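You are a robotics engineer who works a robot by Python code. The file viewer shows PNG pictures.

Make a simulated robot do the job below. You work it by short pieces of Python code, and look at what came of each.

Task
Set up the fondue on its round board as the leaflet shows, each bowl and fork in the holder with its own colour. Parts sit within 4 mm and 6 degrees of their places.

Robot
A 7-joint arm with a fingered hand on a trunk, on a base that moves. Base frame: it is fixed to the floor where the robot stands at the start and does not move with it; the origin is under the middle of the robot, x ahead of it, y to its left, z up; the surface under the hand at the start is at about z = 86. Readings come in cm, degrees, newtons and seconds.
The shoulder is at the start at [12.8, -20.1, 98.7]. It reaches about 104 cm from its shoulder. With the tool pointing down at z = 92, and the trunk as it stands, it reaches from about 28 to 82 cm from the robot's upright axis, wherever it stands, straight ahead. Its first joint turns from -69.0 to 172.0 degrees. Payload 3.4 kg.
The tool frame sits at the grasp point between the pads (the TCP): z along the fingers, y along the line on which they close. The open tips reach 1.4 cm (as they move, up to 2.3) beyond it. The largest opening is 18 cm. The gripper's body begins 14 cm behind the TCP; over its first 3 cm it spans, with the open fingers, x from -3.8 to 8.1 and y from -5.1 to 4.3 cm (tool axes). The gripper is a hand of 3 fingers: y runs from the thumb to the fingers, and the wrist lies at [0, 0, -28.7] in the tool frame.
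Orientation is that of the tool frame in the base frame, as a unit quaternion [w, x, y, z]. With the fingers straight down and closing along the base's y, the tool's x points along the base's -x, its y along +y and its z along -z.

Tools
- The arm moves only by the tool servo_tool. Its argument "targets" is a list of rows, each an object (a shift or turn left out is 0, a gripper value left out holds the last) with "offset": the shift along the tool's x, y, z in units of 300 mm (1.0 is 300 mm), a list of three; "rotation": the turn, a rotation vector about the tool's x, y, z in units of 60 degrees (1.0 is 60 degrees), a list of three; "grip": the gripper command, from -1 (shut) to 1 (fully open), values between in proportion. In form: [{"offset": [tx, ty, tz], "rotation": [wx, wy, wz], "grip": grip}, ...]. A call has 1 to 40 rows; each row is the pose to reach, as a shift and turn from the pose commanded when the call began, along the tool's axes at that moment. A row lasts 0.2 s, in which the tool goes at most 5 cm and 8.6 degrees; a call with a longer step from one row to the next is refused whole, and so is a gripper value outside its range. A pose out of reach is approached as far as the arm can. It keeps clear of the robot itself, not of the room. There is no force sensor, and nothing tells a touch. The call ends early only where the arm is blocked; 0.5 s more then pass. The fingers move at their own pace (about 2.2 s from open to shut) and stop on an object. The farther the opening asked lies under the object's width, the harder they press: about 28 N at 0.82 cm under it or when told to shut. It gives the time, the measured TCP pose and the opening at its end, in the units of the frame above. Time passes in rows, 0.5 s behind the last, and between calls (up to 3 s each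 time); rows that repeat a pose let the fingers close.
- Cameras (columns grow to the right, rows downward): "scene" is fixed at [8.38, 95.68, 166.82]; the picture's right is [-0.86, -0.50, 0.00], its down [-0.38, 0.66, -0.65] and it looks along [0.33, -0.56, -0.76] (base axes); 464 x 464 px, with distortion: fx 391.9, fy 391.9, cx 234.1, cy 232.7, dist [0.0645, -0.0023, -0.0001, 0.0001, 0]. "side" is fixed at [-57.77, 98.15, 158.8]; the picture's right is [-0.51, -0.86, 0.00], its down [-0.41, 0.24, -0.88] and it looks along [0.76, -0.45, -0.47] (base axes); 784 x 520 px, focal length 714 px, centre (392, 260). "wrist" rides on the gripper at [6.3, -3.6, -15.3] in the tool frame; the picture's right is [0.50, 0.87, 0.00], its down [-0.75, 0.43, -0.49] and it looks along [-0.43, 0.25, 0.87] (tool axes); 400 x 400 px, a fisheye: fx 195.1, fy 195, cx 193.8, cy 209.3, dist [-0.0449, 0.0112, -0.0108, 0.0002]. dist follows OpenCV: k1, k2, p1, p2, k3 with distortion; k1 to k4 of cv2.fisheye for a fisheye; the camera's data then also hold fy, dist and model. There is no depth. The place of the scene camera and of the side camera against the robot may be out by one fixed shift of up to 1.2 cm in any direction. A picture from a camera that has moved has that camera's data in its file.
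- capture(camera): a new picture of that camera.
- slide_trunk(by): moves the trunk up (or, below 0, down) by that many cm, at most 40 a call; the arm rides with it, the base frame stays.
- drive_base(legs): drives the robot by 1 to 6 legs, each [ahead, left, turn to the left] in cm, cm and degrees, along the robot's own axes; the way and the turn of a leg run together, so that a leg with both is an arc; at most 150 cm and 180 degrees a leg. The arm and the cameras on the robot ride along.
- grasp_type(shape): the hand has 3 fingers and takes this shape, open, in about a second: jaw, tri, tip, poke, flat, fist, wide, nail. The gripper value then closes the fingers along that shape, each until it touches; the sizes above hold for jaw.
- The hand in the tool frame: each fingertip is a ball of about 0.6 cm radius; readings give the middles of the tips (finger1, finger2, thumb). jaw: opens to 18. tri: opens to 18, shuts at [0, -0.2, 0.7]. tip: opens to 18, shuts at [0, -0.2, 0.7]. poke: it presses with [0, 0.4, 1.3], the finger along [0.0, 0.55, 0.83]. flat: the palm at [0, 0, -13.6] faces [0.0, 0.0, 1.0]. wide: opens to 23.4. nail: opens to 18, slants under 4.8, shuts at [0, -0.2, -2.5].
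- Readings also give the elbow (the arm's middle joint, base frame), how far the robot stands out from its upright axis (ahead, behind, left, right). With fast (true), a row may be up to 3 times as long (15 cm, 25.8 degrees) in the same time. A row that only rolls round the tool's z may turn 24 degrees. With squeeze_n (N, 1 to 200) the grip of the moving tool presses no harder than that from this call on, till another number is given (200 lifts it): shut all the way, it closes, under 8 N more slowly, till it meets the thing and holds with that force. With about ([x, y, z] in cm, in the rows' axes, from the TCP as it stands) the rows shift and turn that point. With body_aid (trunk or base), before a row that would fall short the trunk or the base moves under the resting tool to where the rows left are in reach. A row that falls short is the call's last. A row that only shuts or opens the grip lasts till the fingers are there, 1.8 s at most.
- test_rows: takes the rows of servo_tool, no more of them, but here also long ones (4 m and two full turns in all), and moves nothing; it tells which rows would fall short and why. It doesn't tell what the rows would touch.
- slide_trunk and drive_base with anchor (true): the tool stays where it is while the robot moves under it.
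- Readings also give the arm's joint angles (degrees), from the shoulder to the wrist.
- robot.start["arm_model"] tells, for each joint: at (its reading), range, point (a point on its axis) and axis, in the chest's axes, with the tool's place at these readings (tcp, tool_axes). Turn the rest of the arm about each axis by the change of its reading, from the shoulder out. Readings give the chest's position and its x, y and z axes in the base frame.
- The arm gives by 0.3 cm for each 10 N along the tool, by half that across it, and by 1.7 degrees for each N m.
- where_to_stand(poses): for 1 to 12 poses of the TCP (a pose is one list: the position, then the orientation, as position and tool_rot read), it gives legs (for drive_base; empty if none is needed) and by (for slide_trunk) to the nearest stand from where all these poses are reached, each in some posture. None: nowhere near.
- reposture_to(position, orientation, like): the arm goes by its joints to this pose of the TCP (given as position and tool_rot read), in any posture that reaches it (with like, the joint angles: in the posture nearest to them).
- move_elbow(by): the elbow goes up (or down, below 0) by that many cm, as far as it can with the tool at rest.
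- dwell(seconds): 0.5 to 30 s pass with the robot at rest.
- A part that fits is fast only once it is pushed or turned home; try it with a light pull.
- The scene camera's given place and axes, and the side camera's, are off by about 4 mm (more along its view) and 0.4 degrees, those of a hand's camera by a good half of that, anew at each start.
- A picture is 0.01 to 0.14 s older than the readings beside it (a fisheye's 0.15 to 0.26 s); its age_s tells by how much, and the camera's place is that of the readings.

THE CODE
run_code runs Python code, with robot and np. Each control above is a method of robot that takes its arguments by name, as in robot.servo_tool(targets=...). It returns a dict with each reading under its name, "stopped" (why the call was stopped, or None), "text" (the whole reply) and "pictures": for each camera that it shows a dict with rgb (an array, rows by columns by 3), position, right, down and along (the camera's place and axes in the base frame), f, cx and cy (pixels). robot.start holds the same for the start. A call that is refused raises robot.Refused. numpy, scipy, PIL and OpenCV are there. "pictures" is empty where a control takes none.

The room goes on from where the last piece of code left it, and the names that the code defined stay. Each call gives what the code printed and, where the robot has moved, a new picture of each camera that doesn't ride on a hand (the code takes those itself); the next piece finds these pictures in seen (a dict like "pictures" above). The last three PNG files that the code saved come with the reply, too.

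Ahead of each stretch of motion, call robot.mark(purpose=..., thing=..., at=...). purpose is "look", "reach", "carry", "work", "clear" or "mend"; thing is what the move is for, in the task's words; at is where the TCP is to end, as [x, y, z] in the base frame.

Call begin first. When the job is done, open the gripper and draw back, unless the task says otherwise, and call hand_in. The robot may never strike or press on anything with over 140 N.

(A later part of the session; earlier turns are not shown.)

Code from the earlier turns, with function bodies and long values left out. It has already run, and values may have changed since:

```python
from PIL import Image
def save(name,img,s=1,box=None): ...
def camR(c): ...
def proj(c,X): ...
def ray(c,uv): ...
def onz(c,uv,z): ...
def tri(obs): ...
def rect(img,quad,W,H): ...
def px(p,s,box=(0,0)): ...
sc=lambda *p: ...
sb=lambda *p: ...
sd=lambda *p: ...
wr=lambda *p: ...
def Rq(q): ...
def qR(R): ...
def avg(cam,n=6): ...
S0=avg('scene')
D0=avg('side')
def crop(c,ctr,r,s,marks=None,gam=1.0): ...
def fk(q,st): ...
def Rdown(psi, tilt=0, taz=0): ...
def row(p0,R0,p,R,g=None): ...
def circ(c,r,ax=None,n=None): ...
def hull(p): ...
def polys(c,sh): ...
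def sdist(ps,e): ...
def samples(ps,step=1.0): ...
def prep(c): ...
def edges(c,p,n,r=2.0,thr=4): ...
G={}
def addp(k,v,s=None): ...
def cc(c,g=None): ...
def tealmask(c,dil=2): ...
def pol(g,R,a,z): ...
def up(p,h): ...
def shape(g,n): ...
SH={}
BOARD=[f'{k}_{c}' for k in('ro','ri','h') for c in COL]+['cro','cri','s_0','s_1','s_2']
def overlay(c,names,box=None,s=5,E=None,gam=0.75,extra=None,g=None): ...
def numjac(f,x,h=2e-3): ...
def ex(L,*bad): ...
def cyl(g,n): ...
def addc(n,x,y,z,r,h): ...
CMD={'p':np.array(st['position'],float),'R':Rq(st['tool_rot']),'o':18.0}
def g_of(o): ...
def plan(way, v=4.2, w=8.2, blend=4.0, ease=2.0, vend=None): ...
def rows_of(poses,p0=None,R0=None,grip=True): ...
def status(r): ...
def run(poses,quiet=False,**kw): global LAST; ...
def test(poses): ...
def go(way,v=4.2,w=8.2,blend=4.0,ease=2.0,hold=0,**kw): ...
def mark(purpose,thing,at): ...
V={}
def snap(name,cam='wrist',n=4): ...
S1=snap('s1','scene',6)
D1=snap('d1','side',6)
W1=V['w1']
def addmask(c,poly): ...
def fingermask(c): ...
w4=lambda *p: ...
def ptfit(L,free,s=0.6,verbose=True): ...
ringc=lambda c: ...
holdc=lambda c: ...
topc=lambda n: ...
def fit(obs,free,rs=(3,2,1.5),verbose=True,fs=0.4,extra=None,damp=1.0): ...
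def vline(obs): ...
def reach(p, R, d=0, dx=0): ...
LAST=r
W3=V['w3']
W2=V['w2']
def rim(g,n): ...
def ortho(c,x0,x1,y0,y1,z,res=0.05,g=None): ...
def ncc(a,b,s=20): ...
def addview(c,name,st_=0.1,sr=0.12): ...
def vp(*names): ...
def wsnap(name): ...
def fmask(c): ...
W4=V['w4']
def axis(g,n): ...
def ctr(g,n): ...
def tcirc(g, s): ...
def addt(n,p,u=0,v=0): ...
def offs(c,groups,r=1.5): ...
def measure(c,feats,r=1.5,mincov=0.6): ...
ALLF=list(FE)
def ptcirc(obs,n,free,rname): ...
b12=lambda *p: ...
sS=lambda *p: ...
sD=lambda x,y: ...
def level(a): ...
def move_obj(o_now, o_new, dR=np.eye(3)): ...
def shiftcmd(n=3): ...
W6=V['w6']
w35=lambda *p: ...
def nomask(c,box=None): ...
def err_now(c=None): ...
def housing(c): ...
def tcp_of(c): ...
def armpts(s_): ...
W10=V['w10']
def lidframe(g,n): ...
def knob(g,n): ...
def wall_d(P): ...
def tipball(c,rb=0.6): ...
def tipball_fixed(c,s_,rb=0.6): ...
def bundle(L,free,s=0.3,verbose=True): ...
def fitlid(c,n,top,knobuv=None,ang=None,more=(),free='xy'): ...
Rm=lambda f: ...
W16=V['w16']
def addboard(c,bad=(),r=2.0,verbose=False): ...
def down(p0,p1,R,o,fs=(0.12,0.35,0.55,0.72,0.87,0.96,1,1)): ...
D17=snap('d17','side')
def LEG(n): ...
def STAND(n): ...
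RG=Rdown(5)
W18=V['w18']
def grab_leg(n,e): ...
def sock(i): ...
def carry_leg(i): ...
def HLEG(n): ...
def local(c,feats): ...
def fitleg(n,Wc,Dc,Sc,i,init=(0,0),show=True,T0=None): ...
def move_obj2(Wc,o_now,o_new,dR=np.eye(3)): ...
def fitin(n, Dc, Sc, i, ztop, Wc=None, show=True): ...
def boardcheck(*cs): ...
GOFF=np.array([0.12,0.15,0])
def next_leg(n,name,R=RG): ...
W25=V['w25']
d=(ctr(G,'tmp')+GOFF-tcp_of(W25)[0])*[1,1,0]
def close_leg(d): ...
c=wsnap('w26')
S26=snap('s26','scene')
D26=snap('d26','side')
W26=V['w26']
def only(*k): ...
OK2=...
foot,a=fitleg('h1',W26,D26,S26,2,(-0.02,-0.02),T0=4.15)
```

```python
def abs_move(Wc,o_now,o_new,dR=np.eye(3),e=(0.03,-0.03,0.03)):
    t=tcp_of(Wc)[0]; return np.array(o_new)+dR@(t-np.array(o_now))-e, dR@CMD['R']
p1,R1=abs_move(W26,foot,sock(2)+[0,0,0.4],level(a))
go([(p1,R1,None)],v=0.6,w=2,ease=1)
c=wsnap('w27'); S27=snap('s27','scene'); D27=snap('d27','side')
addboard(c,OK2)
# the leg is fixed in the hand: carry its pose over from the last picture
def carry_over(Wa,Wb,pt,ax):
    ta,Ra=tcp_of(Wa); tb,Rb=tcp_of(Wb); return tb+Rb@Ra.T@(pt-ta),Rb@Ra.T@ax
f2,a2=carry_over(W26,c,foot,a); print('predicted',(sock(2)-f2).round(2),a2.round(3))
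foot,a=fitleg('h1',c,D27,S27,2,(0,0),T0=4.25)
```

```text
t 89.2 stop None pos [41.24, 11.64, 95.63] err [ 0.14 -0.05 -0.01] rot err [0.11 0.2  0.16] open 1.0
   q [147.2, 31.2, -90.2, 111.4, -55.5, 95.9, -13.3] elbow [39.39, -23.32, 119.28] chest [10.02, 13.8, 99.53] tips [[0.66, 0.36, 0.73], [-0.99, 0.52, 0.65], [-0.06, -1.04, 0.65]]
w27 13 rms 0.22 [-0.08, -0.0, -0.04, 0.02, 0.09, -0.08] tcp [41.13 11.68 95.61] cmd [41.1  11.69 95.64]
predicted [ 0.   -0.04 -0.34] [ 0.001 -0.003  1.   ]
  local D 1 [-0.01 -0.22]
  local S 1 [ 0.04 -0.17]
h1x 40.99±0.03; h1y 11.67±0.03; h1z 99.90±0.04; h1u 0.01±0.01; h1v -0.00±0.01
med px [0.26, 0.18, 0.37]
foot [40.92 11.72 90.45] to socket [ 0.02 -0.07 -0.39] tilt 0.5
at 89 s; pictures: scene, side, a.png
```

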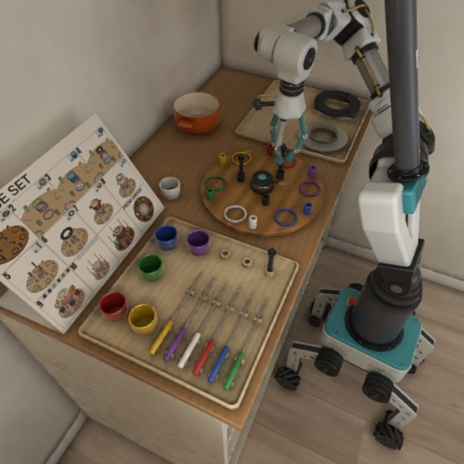

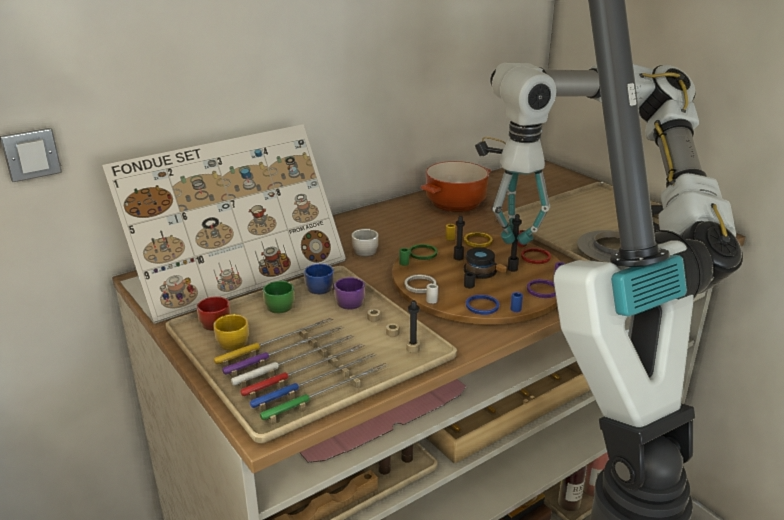

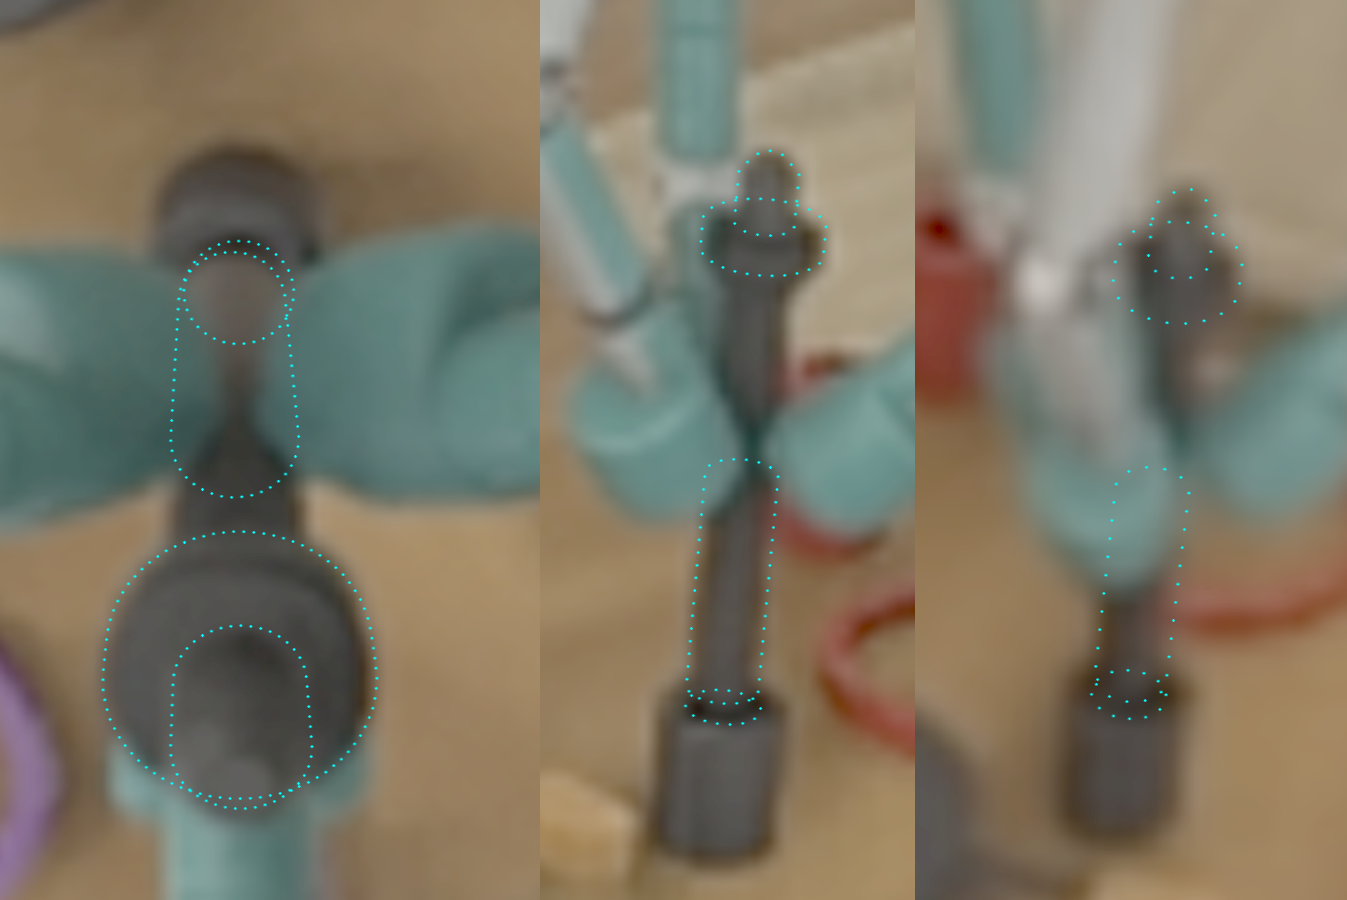

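```python
def insert_leg(d,foot,i,name,okf):
    p0=CMD['p'].copy(); R=CMD['R']; gap=foot[2]-sock(i)[2]; p1=p0+[d[0],d[1],-gap-0.75]
    run(down(p0,p1,R,0.0,(0.15,0.4,0.65,0.87,1)))
    give=LAST['position'][2]-CMD['p'][2]
    if give>0.27: print('blocked?',give); return False
    p2=p1+[0,0,-(G['sh']-0.75)-0.3]
    mark('work','leg',p2)
    run(down(p1,p2,R,0.0,(0.15,0.42,0.7,0.9,1)))
    c=wsnap('w'+name); S_=snap('s'+name,'scene'); D_=snap('d'+name,'side'); addboard(c,okf)
    fitin(f'in{i}',D_,S_,i,97.2,c); return True
insert_leg([0.01,-0.05],foot,2,'28',OK2)
```

```text
t 90.6 stop None pos [41.09, 11.59, 94.57] err [-0.02 -0.05  0.08] rot err [0.11 0.09 0.16] open 1.05
   q [146.3, 31.5, -90.6, 112.9, -56.5, 94.8, -12.5] elbow [39.69, -23.28, 118.96] chest [10.03, 13.8, 99.53] tips [[0.66, 0.36, 0.73], [-1.12, 0.53, 0.67], [-0.06, -1.04, 0.65]]
t 91.8 stop None pos [41.09, 11.75, 92.89] err [-0.02  0.11  0.41] rot err [0.22 0.09 0.27] open 1.14
   q [144.8, 31.6, -91.1, 114.3, -58.1, 93.4, -11.8] elbow [39.89, -23.57, 118.11] chest [9.97, 13.81, 99.56] tips [[0.74, 0.37, 0.67], [-1.1, 0.4, 0.59], [-0.06, -1.04, 0.65]]
w28 11 rms 0.18 [0.09, -0.02, -0.09, 0.03, -0.04, -0.03] tcp [41.18 11.63 92.82] cmd [41.11 11.64 92.48]
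  local D 1 [-0.02 -0.19]
  local S 1 [ 0.09 -0.06]
in2x 40.92±0.03; in2y 11.66±0.03; in2z 97.23±0.04; in2u -0.00±0.01; in2v 0.00±0.01
med px [0.16, 0.45, 0.22]
at 92 s; pictures: scene, side, a.png
```

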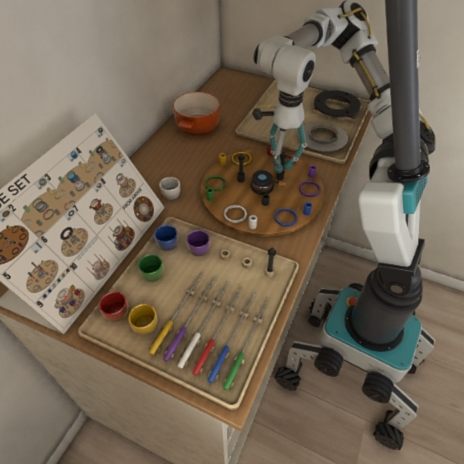

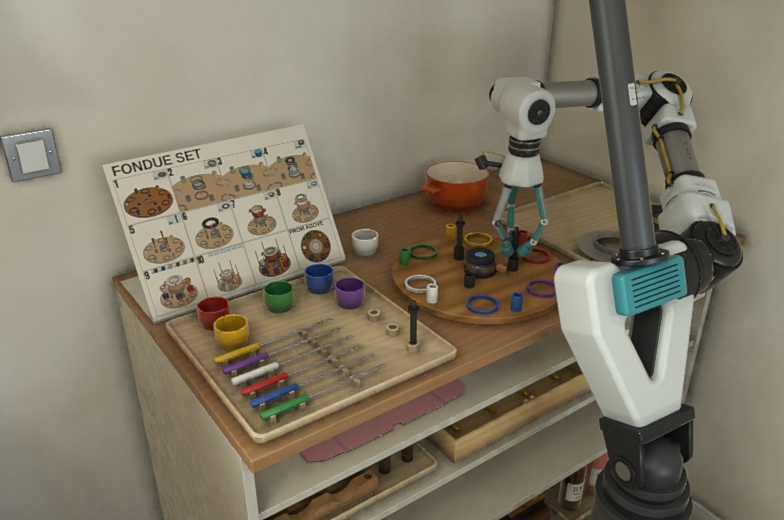

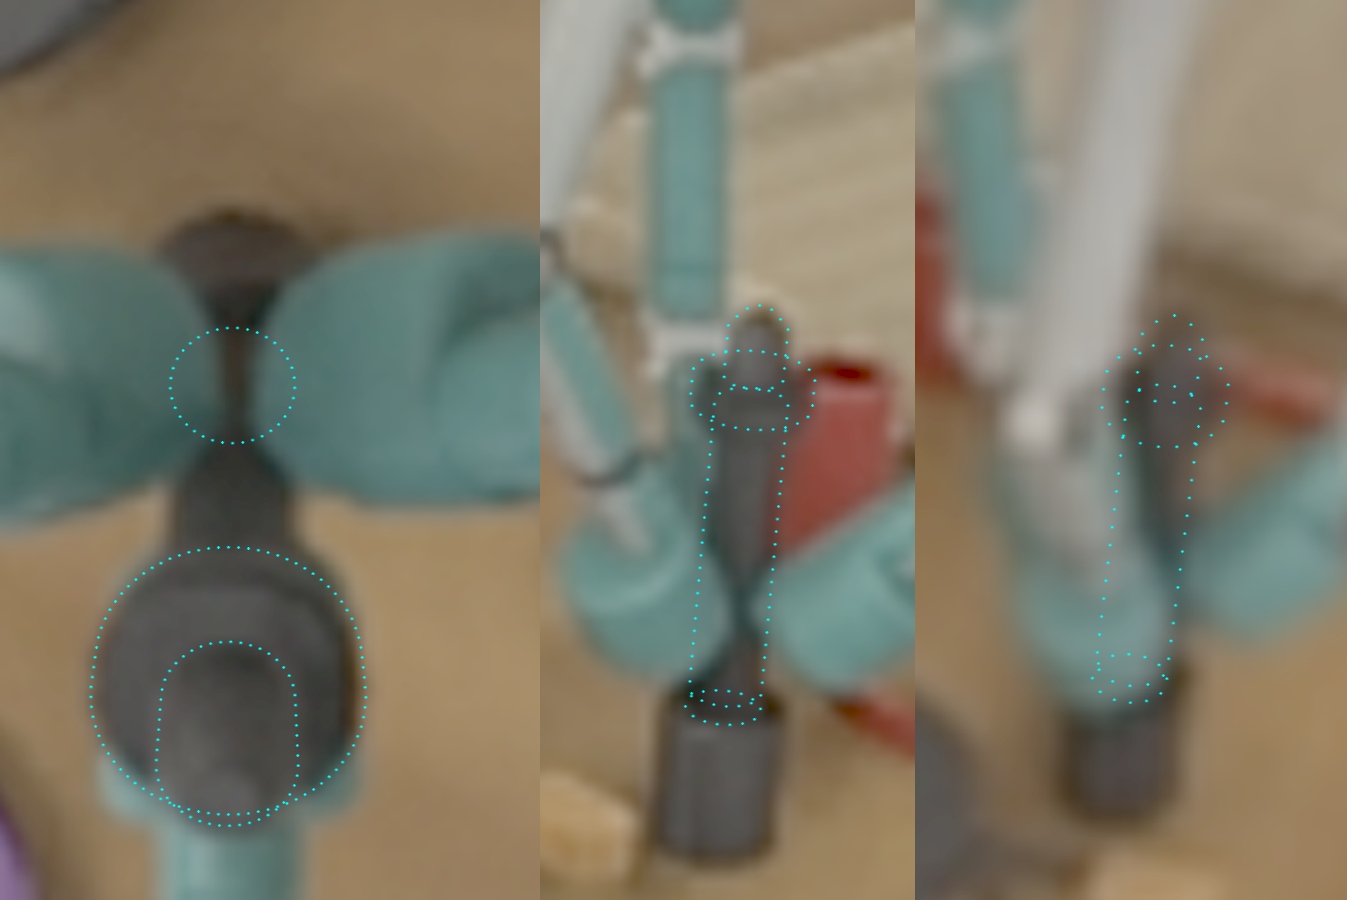

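```python
d=next_leg('g2','w29')
```

```text
t 97.6 stop None pos [28.59, 43.79, 92.16] err [0.04 0.12 0.01] rot err [-0.    0.11  0.16] open 3.81
   q [153.1, -18.6, -88.4, 82.0, -49.1, 84.1, 3.9] elbow [37.8, 9.34, 122.76] chest [10.04, 13.92, 99.48] tips [[2.23, 1.29, 0.83], [-2.31, 1.27, 0.79], [0.06, -2.63, 0.78]]
tmpx 28.42±0.02; tmpy 43.55±0.02
med px [0.37]
leg [28.42305445 43.5506124  96.09251684] tcp [28.53097536 43.7606053  92.1588094 ] shift [ 0.01207909 -0.0599929   0.        ]
at 98 s; pictures: scene, side, a.png
```

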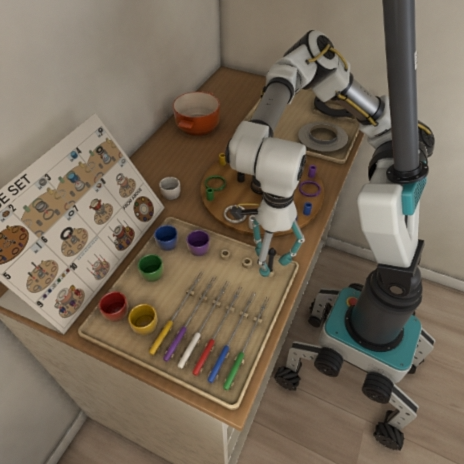

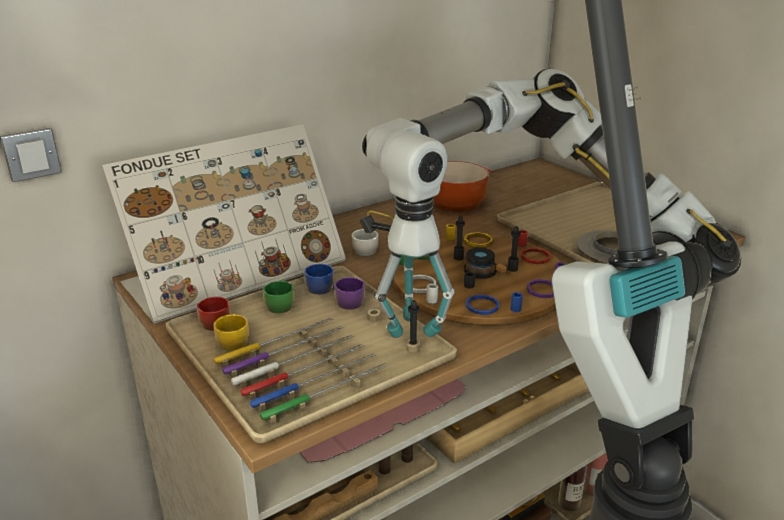

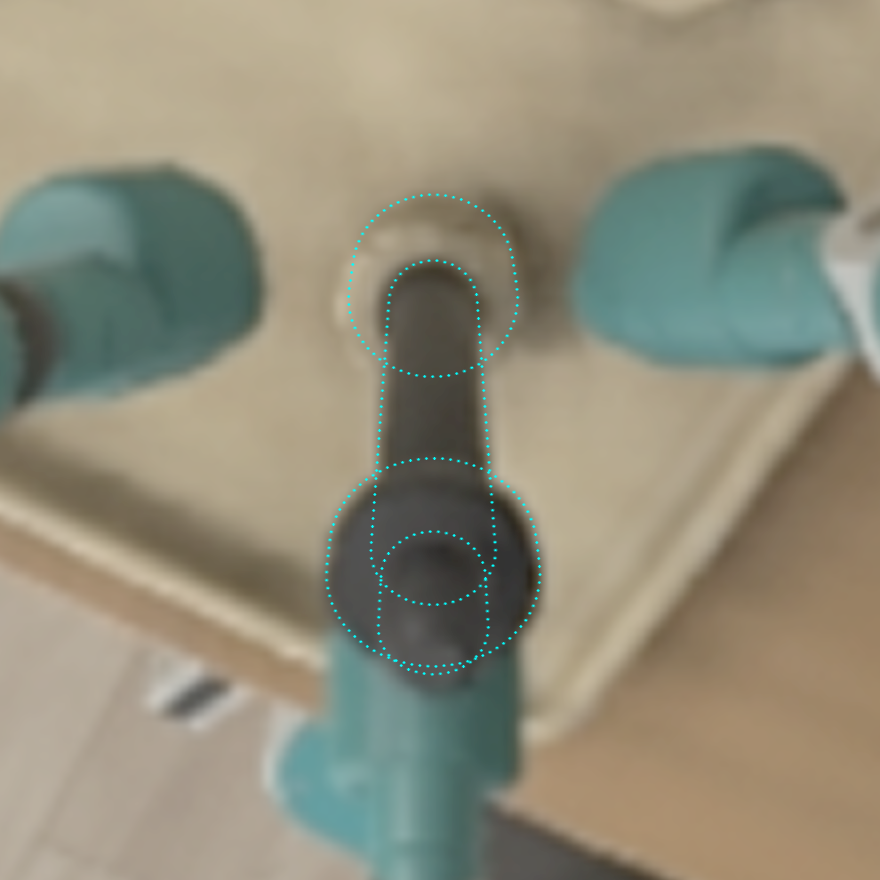

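```python
close_leg(np.array([0,-0.03,0]))
p=CMD['p'].copy(); s=sock(1)+[0.17,0.05,0]
mark('carry','leg',[s[0],s[1],92.8])
go([(p+[0,0,7.3],None,None),([s[0],s[1],99.6],None,None),([s[0],s[1],96.1],None,None)],blend=2.5,ease=3,hold=1)
c=wsnap('w30'); S30=snap('s30','scene'); D30=snap('d30','side')
OK1=only('rgreen','rwhite','hgreen','higreen','hwhite','hiwhite','hyellow','hiyellow','ryellow','hred','hired','rblue','hblue','hiblue','rpurple')
addboard(c,OK1)
foot,a=fitleg('h2',c,D30,S30,1,(0,0),T0=4.2)
Image.fromarray(overlay(c,BOARD,box=[0,0,400,380],s=3)).save('b.png')
```

```text
t 99.6 stop None pos [28.48, 43.62, 92.08] err [-0.07 -0.02 -0.07] rot err [0.   0.   0.16] open 0.84
   q [153.0, -18.4, -88.5, 82.3, -49.2, 84.1, 4.0] elbow [37.87, 9.36, 122.84] chest [10.04, 13.92, 99.48] tips [[0.84, 0.46, 0.74], [-0.92, 0.6, 0.62], [-0.02, -0.87, 0.68]]
t 103.0 stop None pos [40.1, 23.27, 96.14] err [ 0.04 -0.15  0.04] rot err [0.11 0.12 0.16] open 0.83
   q [147.2, 13.6, -88.7, 100.2, -54.1, 93.1, -7.1] elbow [42.4, -11.92, 121.4] chest [10.11, 13.76, 99.39] tips [[0.84, 0.46, 0.74], [-0.92, 0.6, 0.62], [-0.02, -0.87, 0.68]]
w30 14 rms 0.26 [0.05, 0.02, -0.16, 0.0, -0.02, 0.07] tcp [40.21 23.28 95.93] cmd [40.06 23.42 96.1 ]
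  local D 1 [-0.02 -0.03]
  local S 1 [-0.01  0.03]
h2x 40.17±0.03; h2y 23.16±0.03; h2z 100.11±0.05; h2u 0.02±0.01; h2v -0.01±0.01
med px [0.37, 0.33, 0.33]
foot [39.95 23.26 90.67] to socket [-0.06  0.11 -0.61] tilt 1.4
at 103 s; pictures: scene, side, a.png, b.png
```

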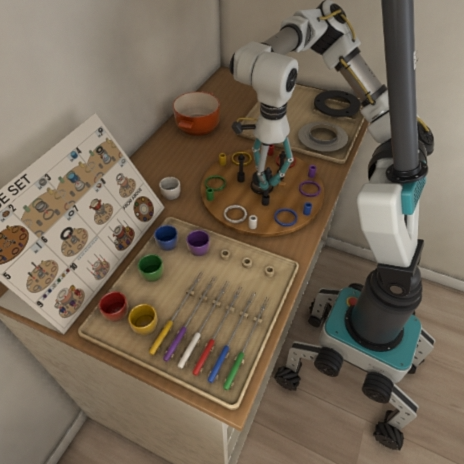

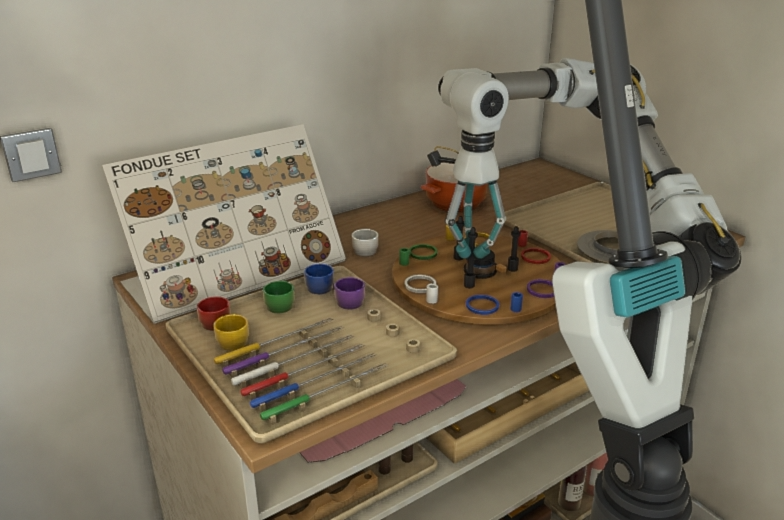

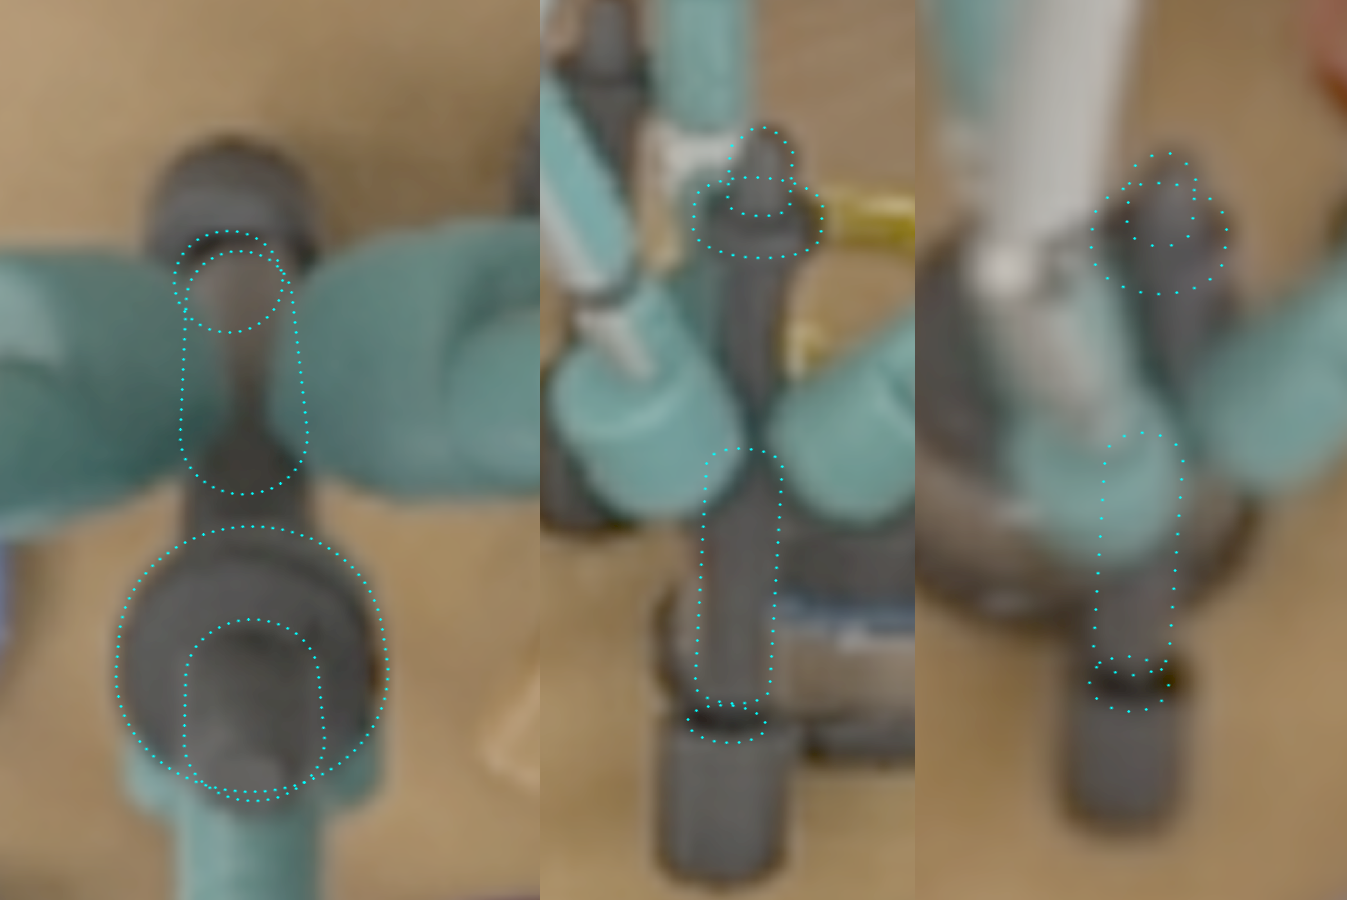

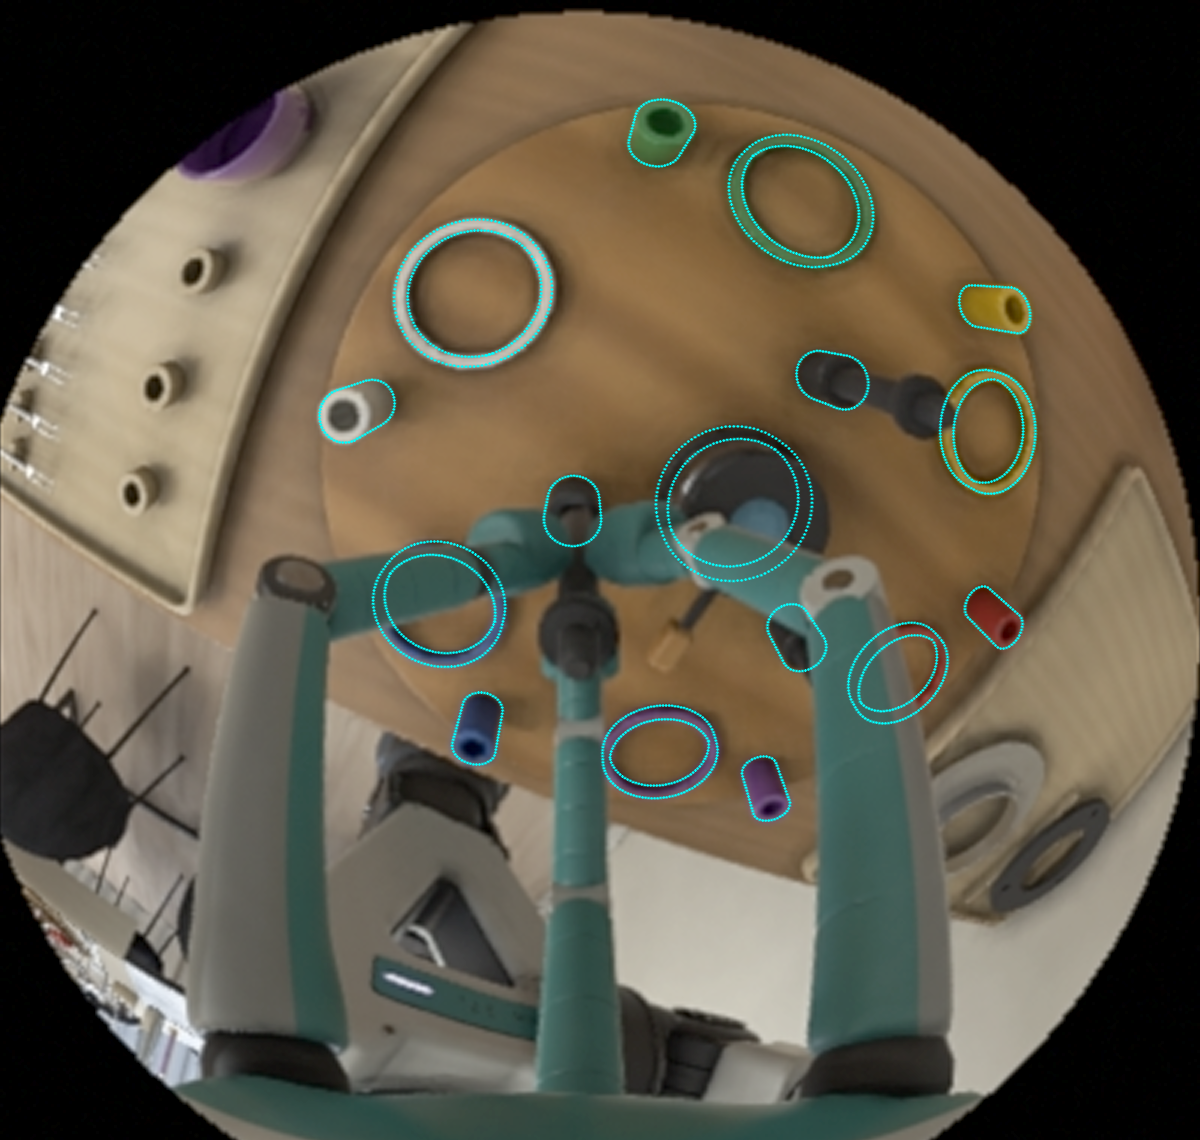

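```python
W30=V['w30']
def insert_leg2(Wc,foot,a,i,name,okf):
    p1,R1=abs_move(Wc,foot,sock(i)+[0,0,0.35],level(a),e=(0.05,-0.03,0.0)); print('d',p1-CMD['p'])
    ps=plan([(p1,R1,None)],v=0.6,w=2,ease=1); ps+=[ps[-1]]
    p2=p1+[0,0,-1.1]; run(ps+down(p1,p2,R1,0.0,(0.15,0.4,0.65,0.87,1)))
    give=LAST['position'][2]-CMD['p'][2]
    if give>0.27: print('blocked?',give); return False
    p3=p2+[0,0,-(G['sh']-0.75)-0.3]
    mark('work','leg',p3)
    run(down(p2,p3,R1,0.0,(0.15,0.42,0.7,0.9,1)))
    c=wsnap('w'+name); S_=snap('s'+name,'scene'); D_=snap('d'+name,'side'); addboard(c,okf)
    fitin(f'in{i}',D_,S_,i,97.2,c); return True
insert_leg2(W30,foot,a,1,'31',OK1)
```

```text
d [-0.08617697  0.05218127 -0.42330235]
t 105.1 stop None pos [39.93, 23.4, 94.49] err [-0.04 -0.07 -0.09] rot err [0.05 0.38 0.27] open 0.83
   q [146.7, 13.0, -89.3, 101.9, -55.6, 91.8, -5.7] elbow [42.53, -11.59, 121.26] chest [10.11, 13.76, 99.39] tips [[0.84, 0.46, 0.74], [-0.92, 0.6, 0.62], [-0.02, -0.87, 0.68]]
t 106.4 stop None pos [39.84, 23.48, 93.06] err [-0.13  0.01  0.5 ] rot err [0.17 0.38 0.16] open 0.98
   q [145.5, 13.1, -90.0, 103.5, -57.0, 90.4, -4.7] elbow [42.93, -11.54, 120.25] chest [10.02, 13.77, 99.42] tips [[0.86, 0.41, 0.73], [-0.92, 0.52, 0.7], [0.1, -1.05, 0.69]]
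w31 14 rms 0.23 [0.05, 0.02, -0.17, -0.03, -0.04, -0.04] tcp [39.93 23.46 92.85] cmd [39.97 23.47 92.56]
  local D 1 [-0.02 -0.18]
  local S 0 [0. 0.]
in1x 39.82±0.04; in1y 23.53±0.03; in1z 97.22±0.05; in1u -0.01±0.01; in1v 0.02±0.01
med px [0.42, 0.57, 0.34]
at 106 s; pictures: scene, side, a.png
```

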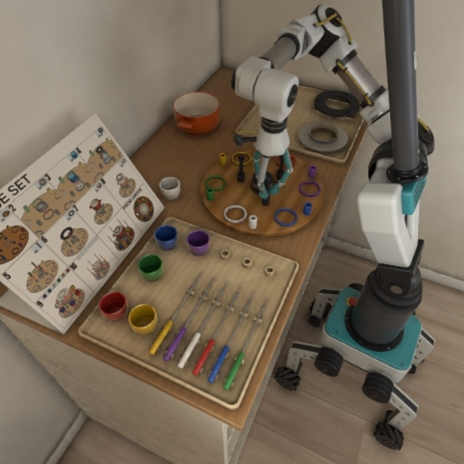

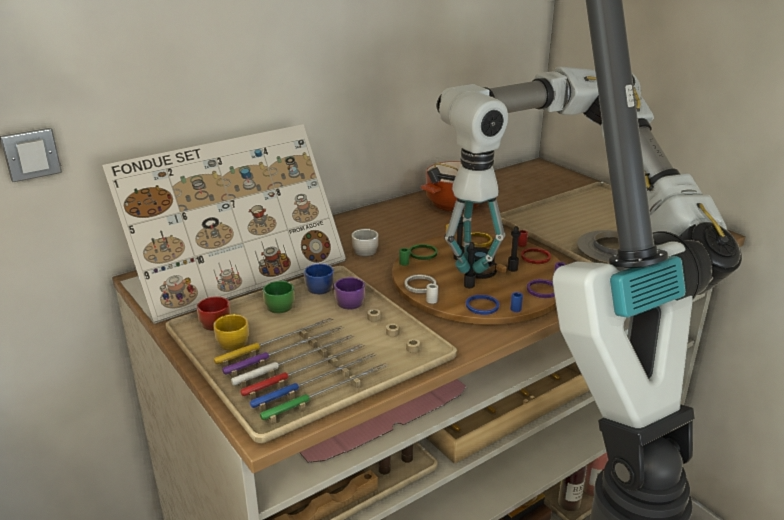

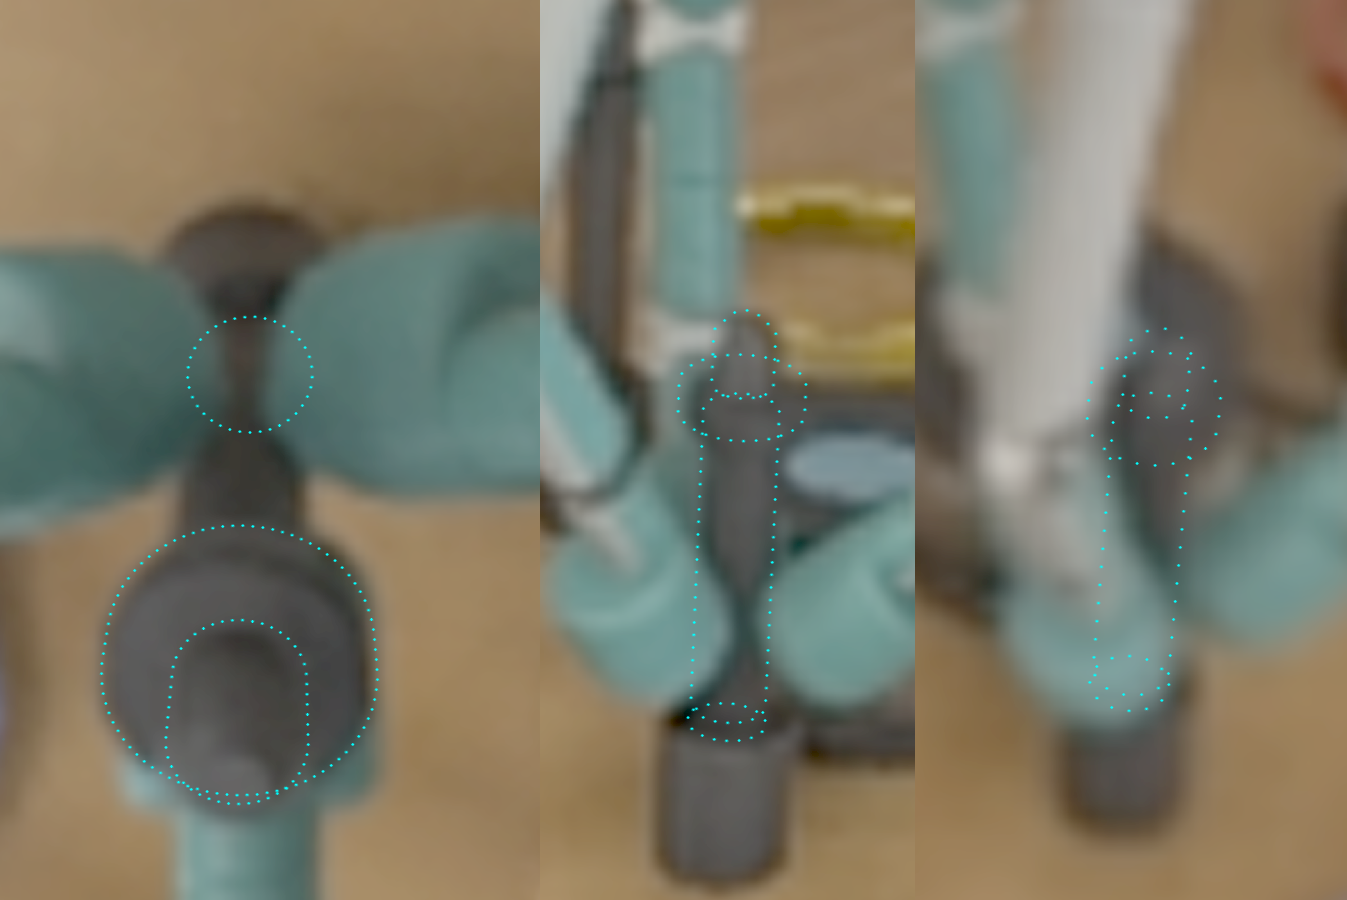

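```python
X,e=tri([(cc(W1),w4(589,1112)),(cc(W3),w35(522,1128)),(cc(W10),w35(495,1101)),(cc(D0),px((1047,408),8,(510,160))),(cc(S0),px((1074,285),7,(165,60)))]); print(X,e)
zr=X[2]
Image.fromarray(np.vstack([np.hstack([ortho(c,24,56,-48,-2,zr,0.07) for c in r]) for r in ((W1,W2,S1),(W26,V['w30'],D1))])).save('a.png')
Image.fromarray(np.hstack([crop(W2,[125,280],50,8,None,0.6),crop(W10,[150,322],40,10,None,0.6)])).save('b.png')
```

```text
[ 46.82042323 -31.95545122  88.65616926] [array([0. , 0.4]), array([0.2, 0.5]), array([-0.3,  0.1]), array([0.2, 0.4]), array([-0.3,  0.2])]
at 106 s; pictures: a.png, b.png
```

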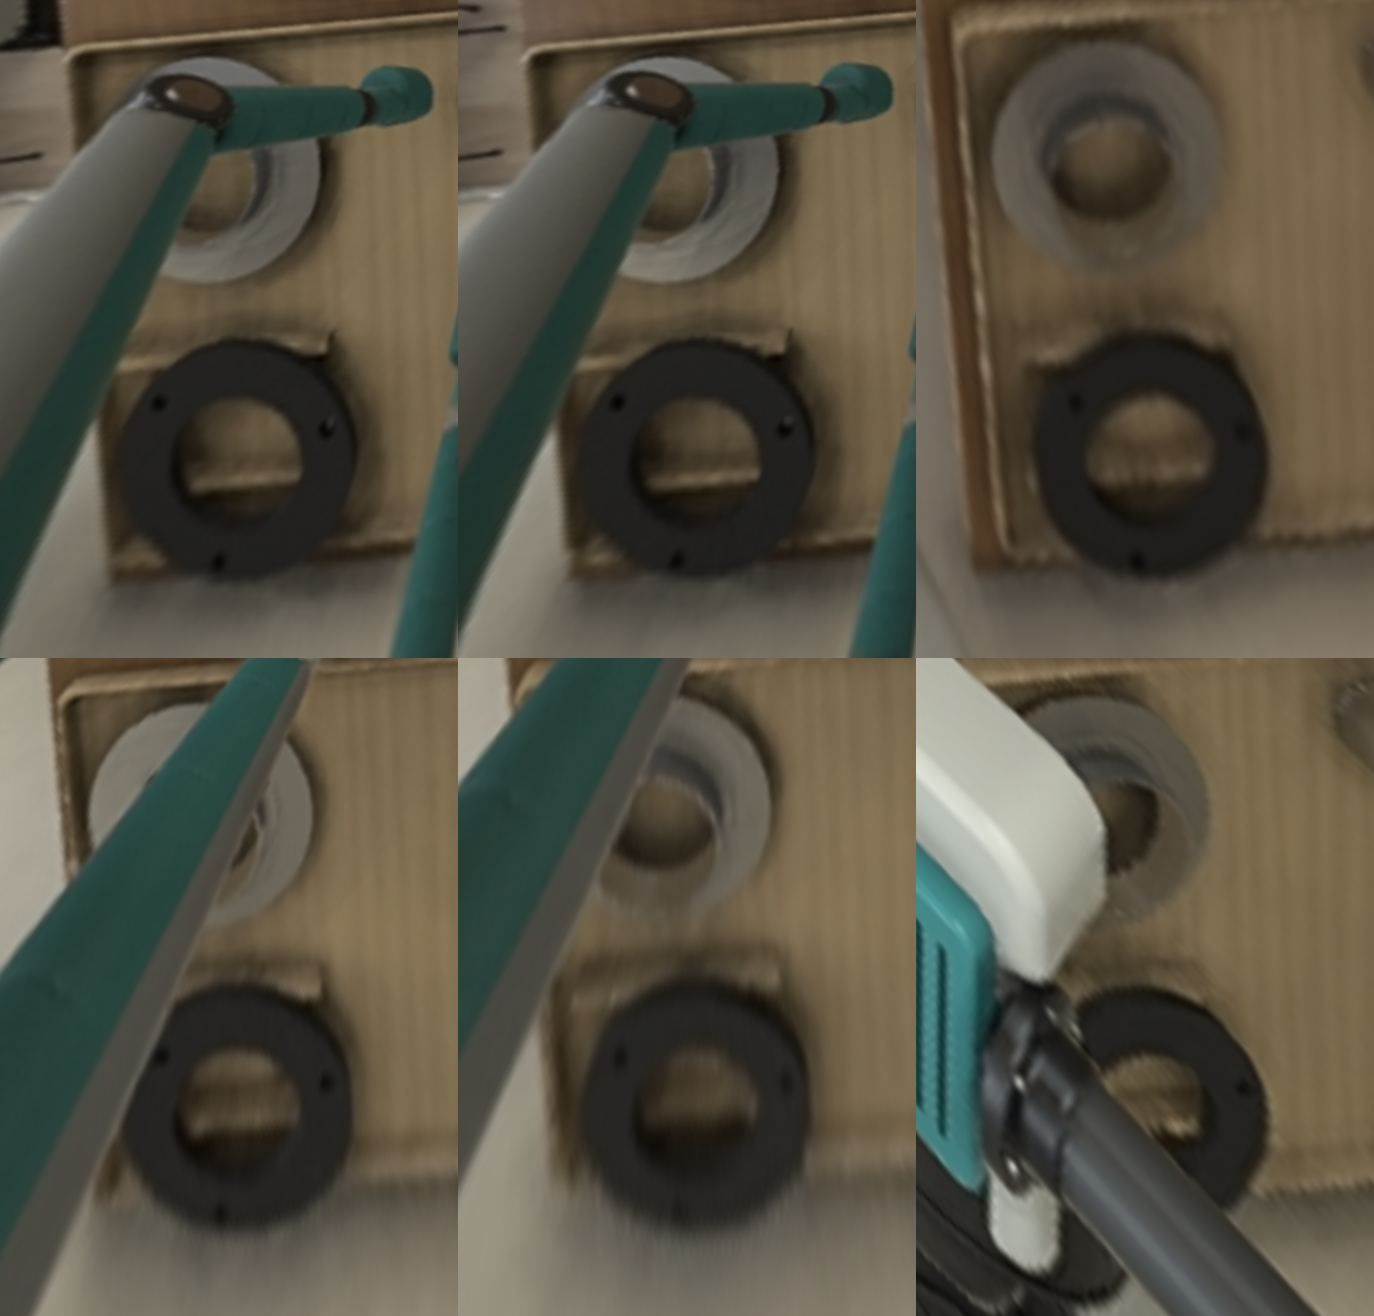

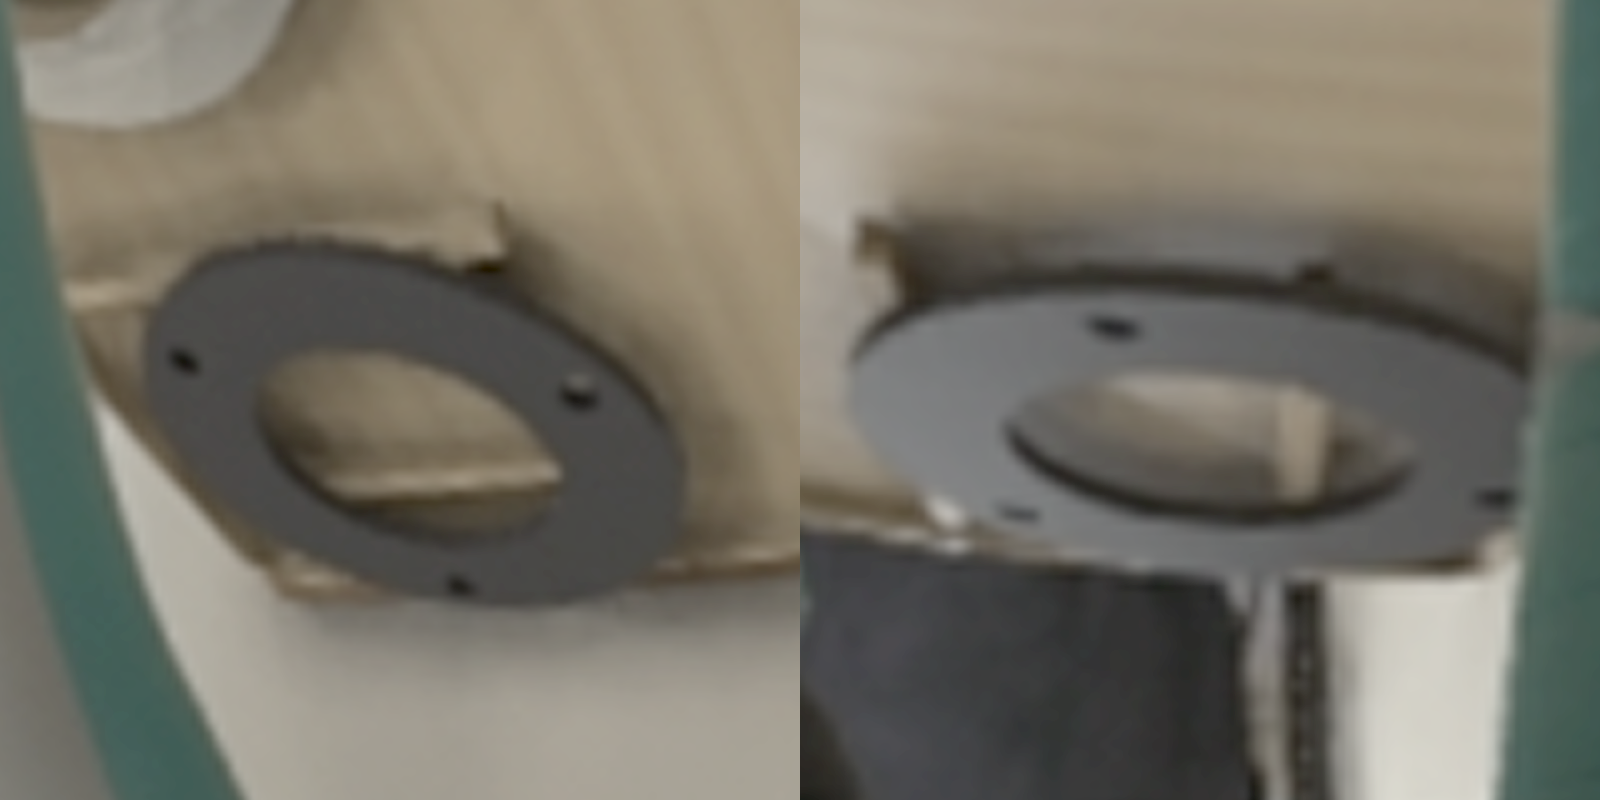

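```python
addt('rg',[40.5,-34.0,88.7]); addp('rgang',18)
for k,v in dict(rgo=8.2,rgi=4.45,rgh=0.55,rghr=0.55,rgR=6.8).items(): addp(k,v)
def rhole(g,s):
    n,_,i=s.partition(':'); F_=lidframe(g,n); t=np.radians(120*int(i)); p=ctr(g,n)+F_@[g['rgR']*np.cos(t),g['rgR']*np.sin(t),0]
    return ('hull',[circ(p,g['rghr'],F_[:,2])])
SH['rh']=rhole
def RING(n): return [f't_{n}:rgo,0;rgo,-rgh',f'th_{n}:rgi,0;rgi,-rgh']+[f'rh_{n}:{i}' for i in range(3)]
RN=RING('rg')
E=fit([(W1,RN),(W2,RN),(S1,RN),(W10,RN),(W26,RN),(W30,RN[:2])],['rgx','rgy','rgz','rgang','rgo','rgi','rgh','rghr','rgR'],rs=(2,1.5,1))
addt('gd',[38,-13.7,88.4])
for k,v in dict(gdo=7.9,gdt=0.2,gdi=4.2,gdc=4.45,gdh=1.2).items(): addp(k,v)
def GUARD(n): return [f't_{n}:gdo,0;gdo,-gdt',f't_{n}:gdc,gdh']
addt('pt',[78.3,0.3,93.8]); addp('ptr',7.5); addp('pti',7.1)
E=fit([(c,GUARD('gd')[:1]) for c in (S1,W1,W2,W3,W4,W16,W26,W30,D0)],['gdx','gdy','gdz','gdo'],rs=(3,2,1.2))
E=fit([(c,['t_pt:pti,0']) for c in (S1,D1,W1,W2,W4,W6)],['ptx','pty','ptz','pti'],rs=(4,3,2,1.2))
Image.fromarray(np.hstack([overlay(S1,RN+GUARD('gd'),box=[290,82,370,160],s=9),overlay(W4,GUARD('gd')+RN,box=[135,280,235,367],s=702/87)[:702]])).save('a.png')
Image.fromarray(np.hstack([overlay(D1,['t_pt:pti,0'],box=[415,150,500,220],s=9),overlay(W2,['t_pt:pti,0'],box=[245,15,385,175],s=630/160)[:630]])).save('b.png')
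```

```text
rgx 40.48±0.03; rgy -34.40±0.03; rgz 88.69±0.03; rgang 20.70±0.43; rgo 8.16±0.03; rgi 4.62±0.03; rgh 0.83±0.04; rghr 0.52±0.04; rgR 6.83±0.05
med px [0.23, 0.16, 0.14, 0.15, 0.41, 0.27]
gdx 37.67±0.02; gdy -14.18±0.03; gdz 87.83±0.02; gdo 8.09±0.01
med px [0.21, 0.13, 0.12, 0.14, 0.16, 0.13, 0.21, 0.22, 0.3]
ptx 78.46±0.02; pty -0.30±0.02; ptz 94.19±0.02; pti 7.50±0.02
med px [0.24, 0.14, 0.12, 0.46, 0.57, 0.35]
at 106 s; pictures: a.png, b.png
```

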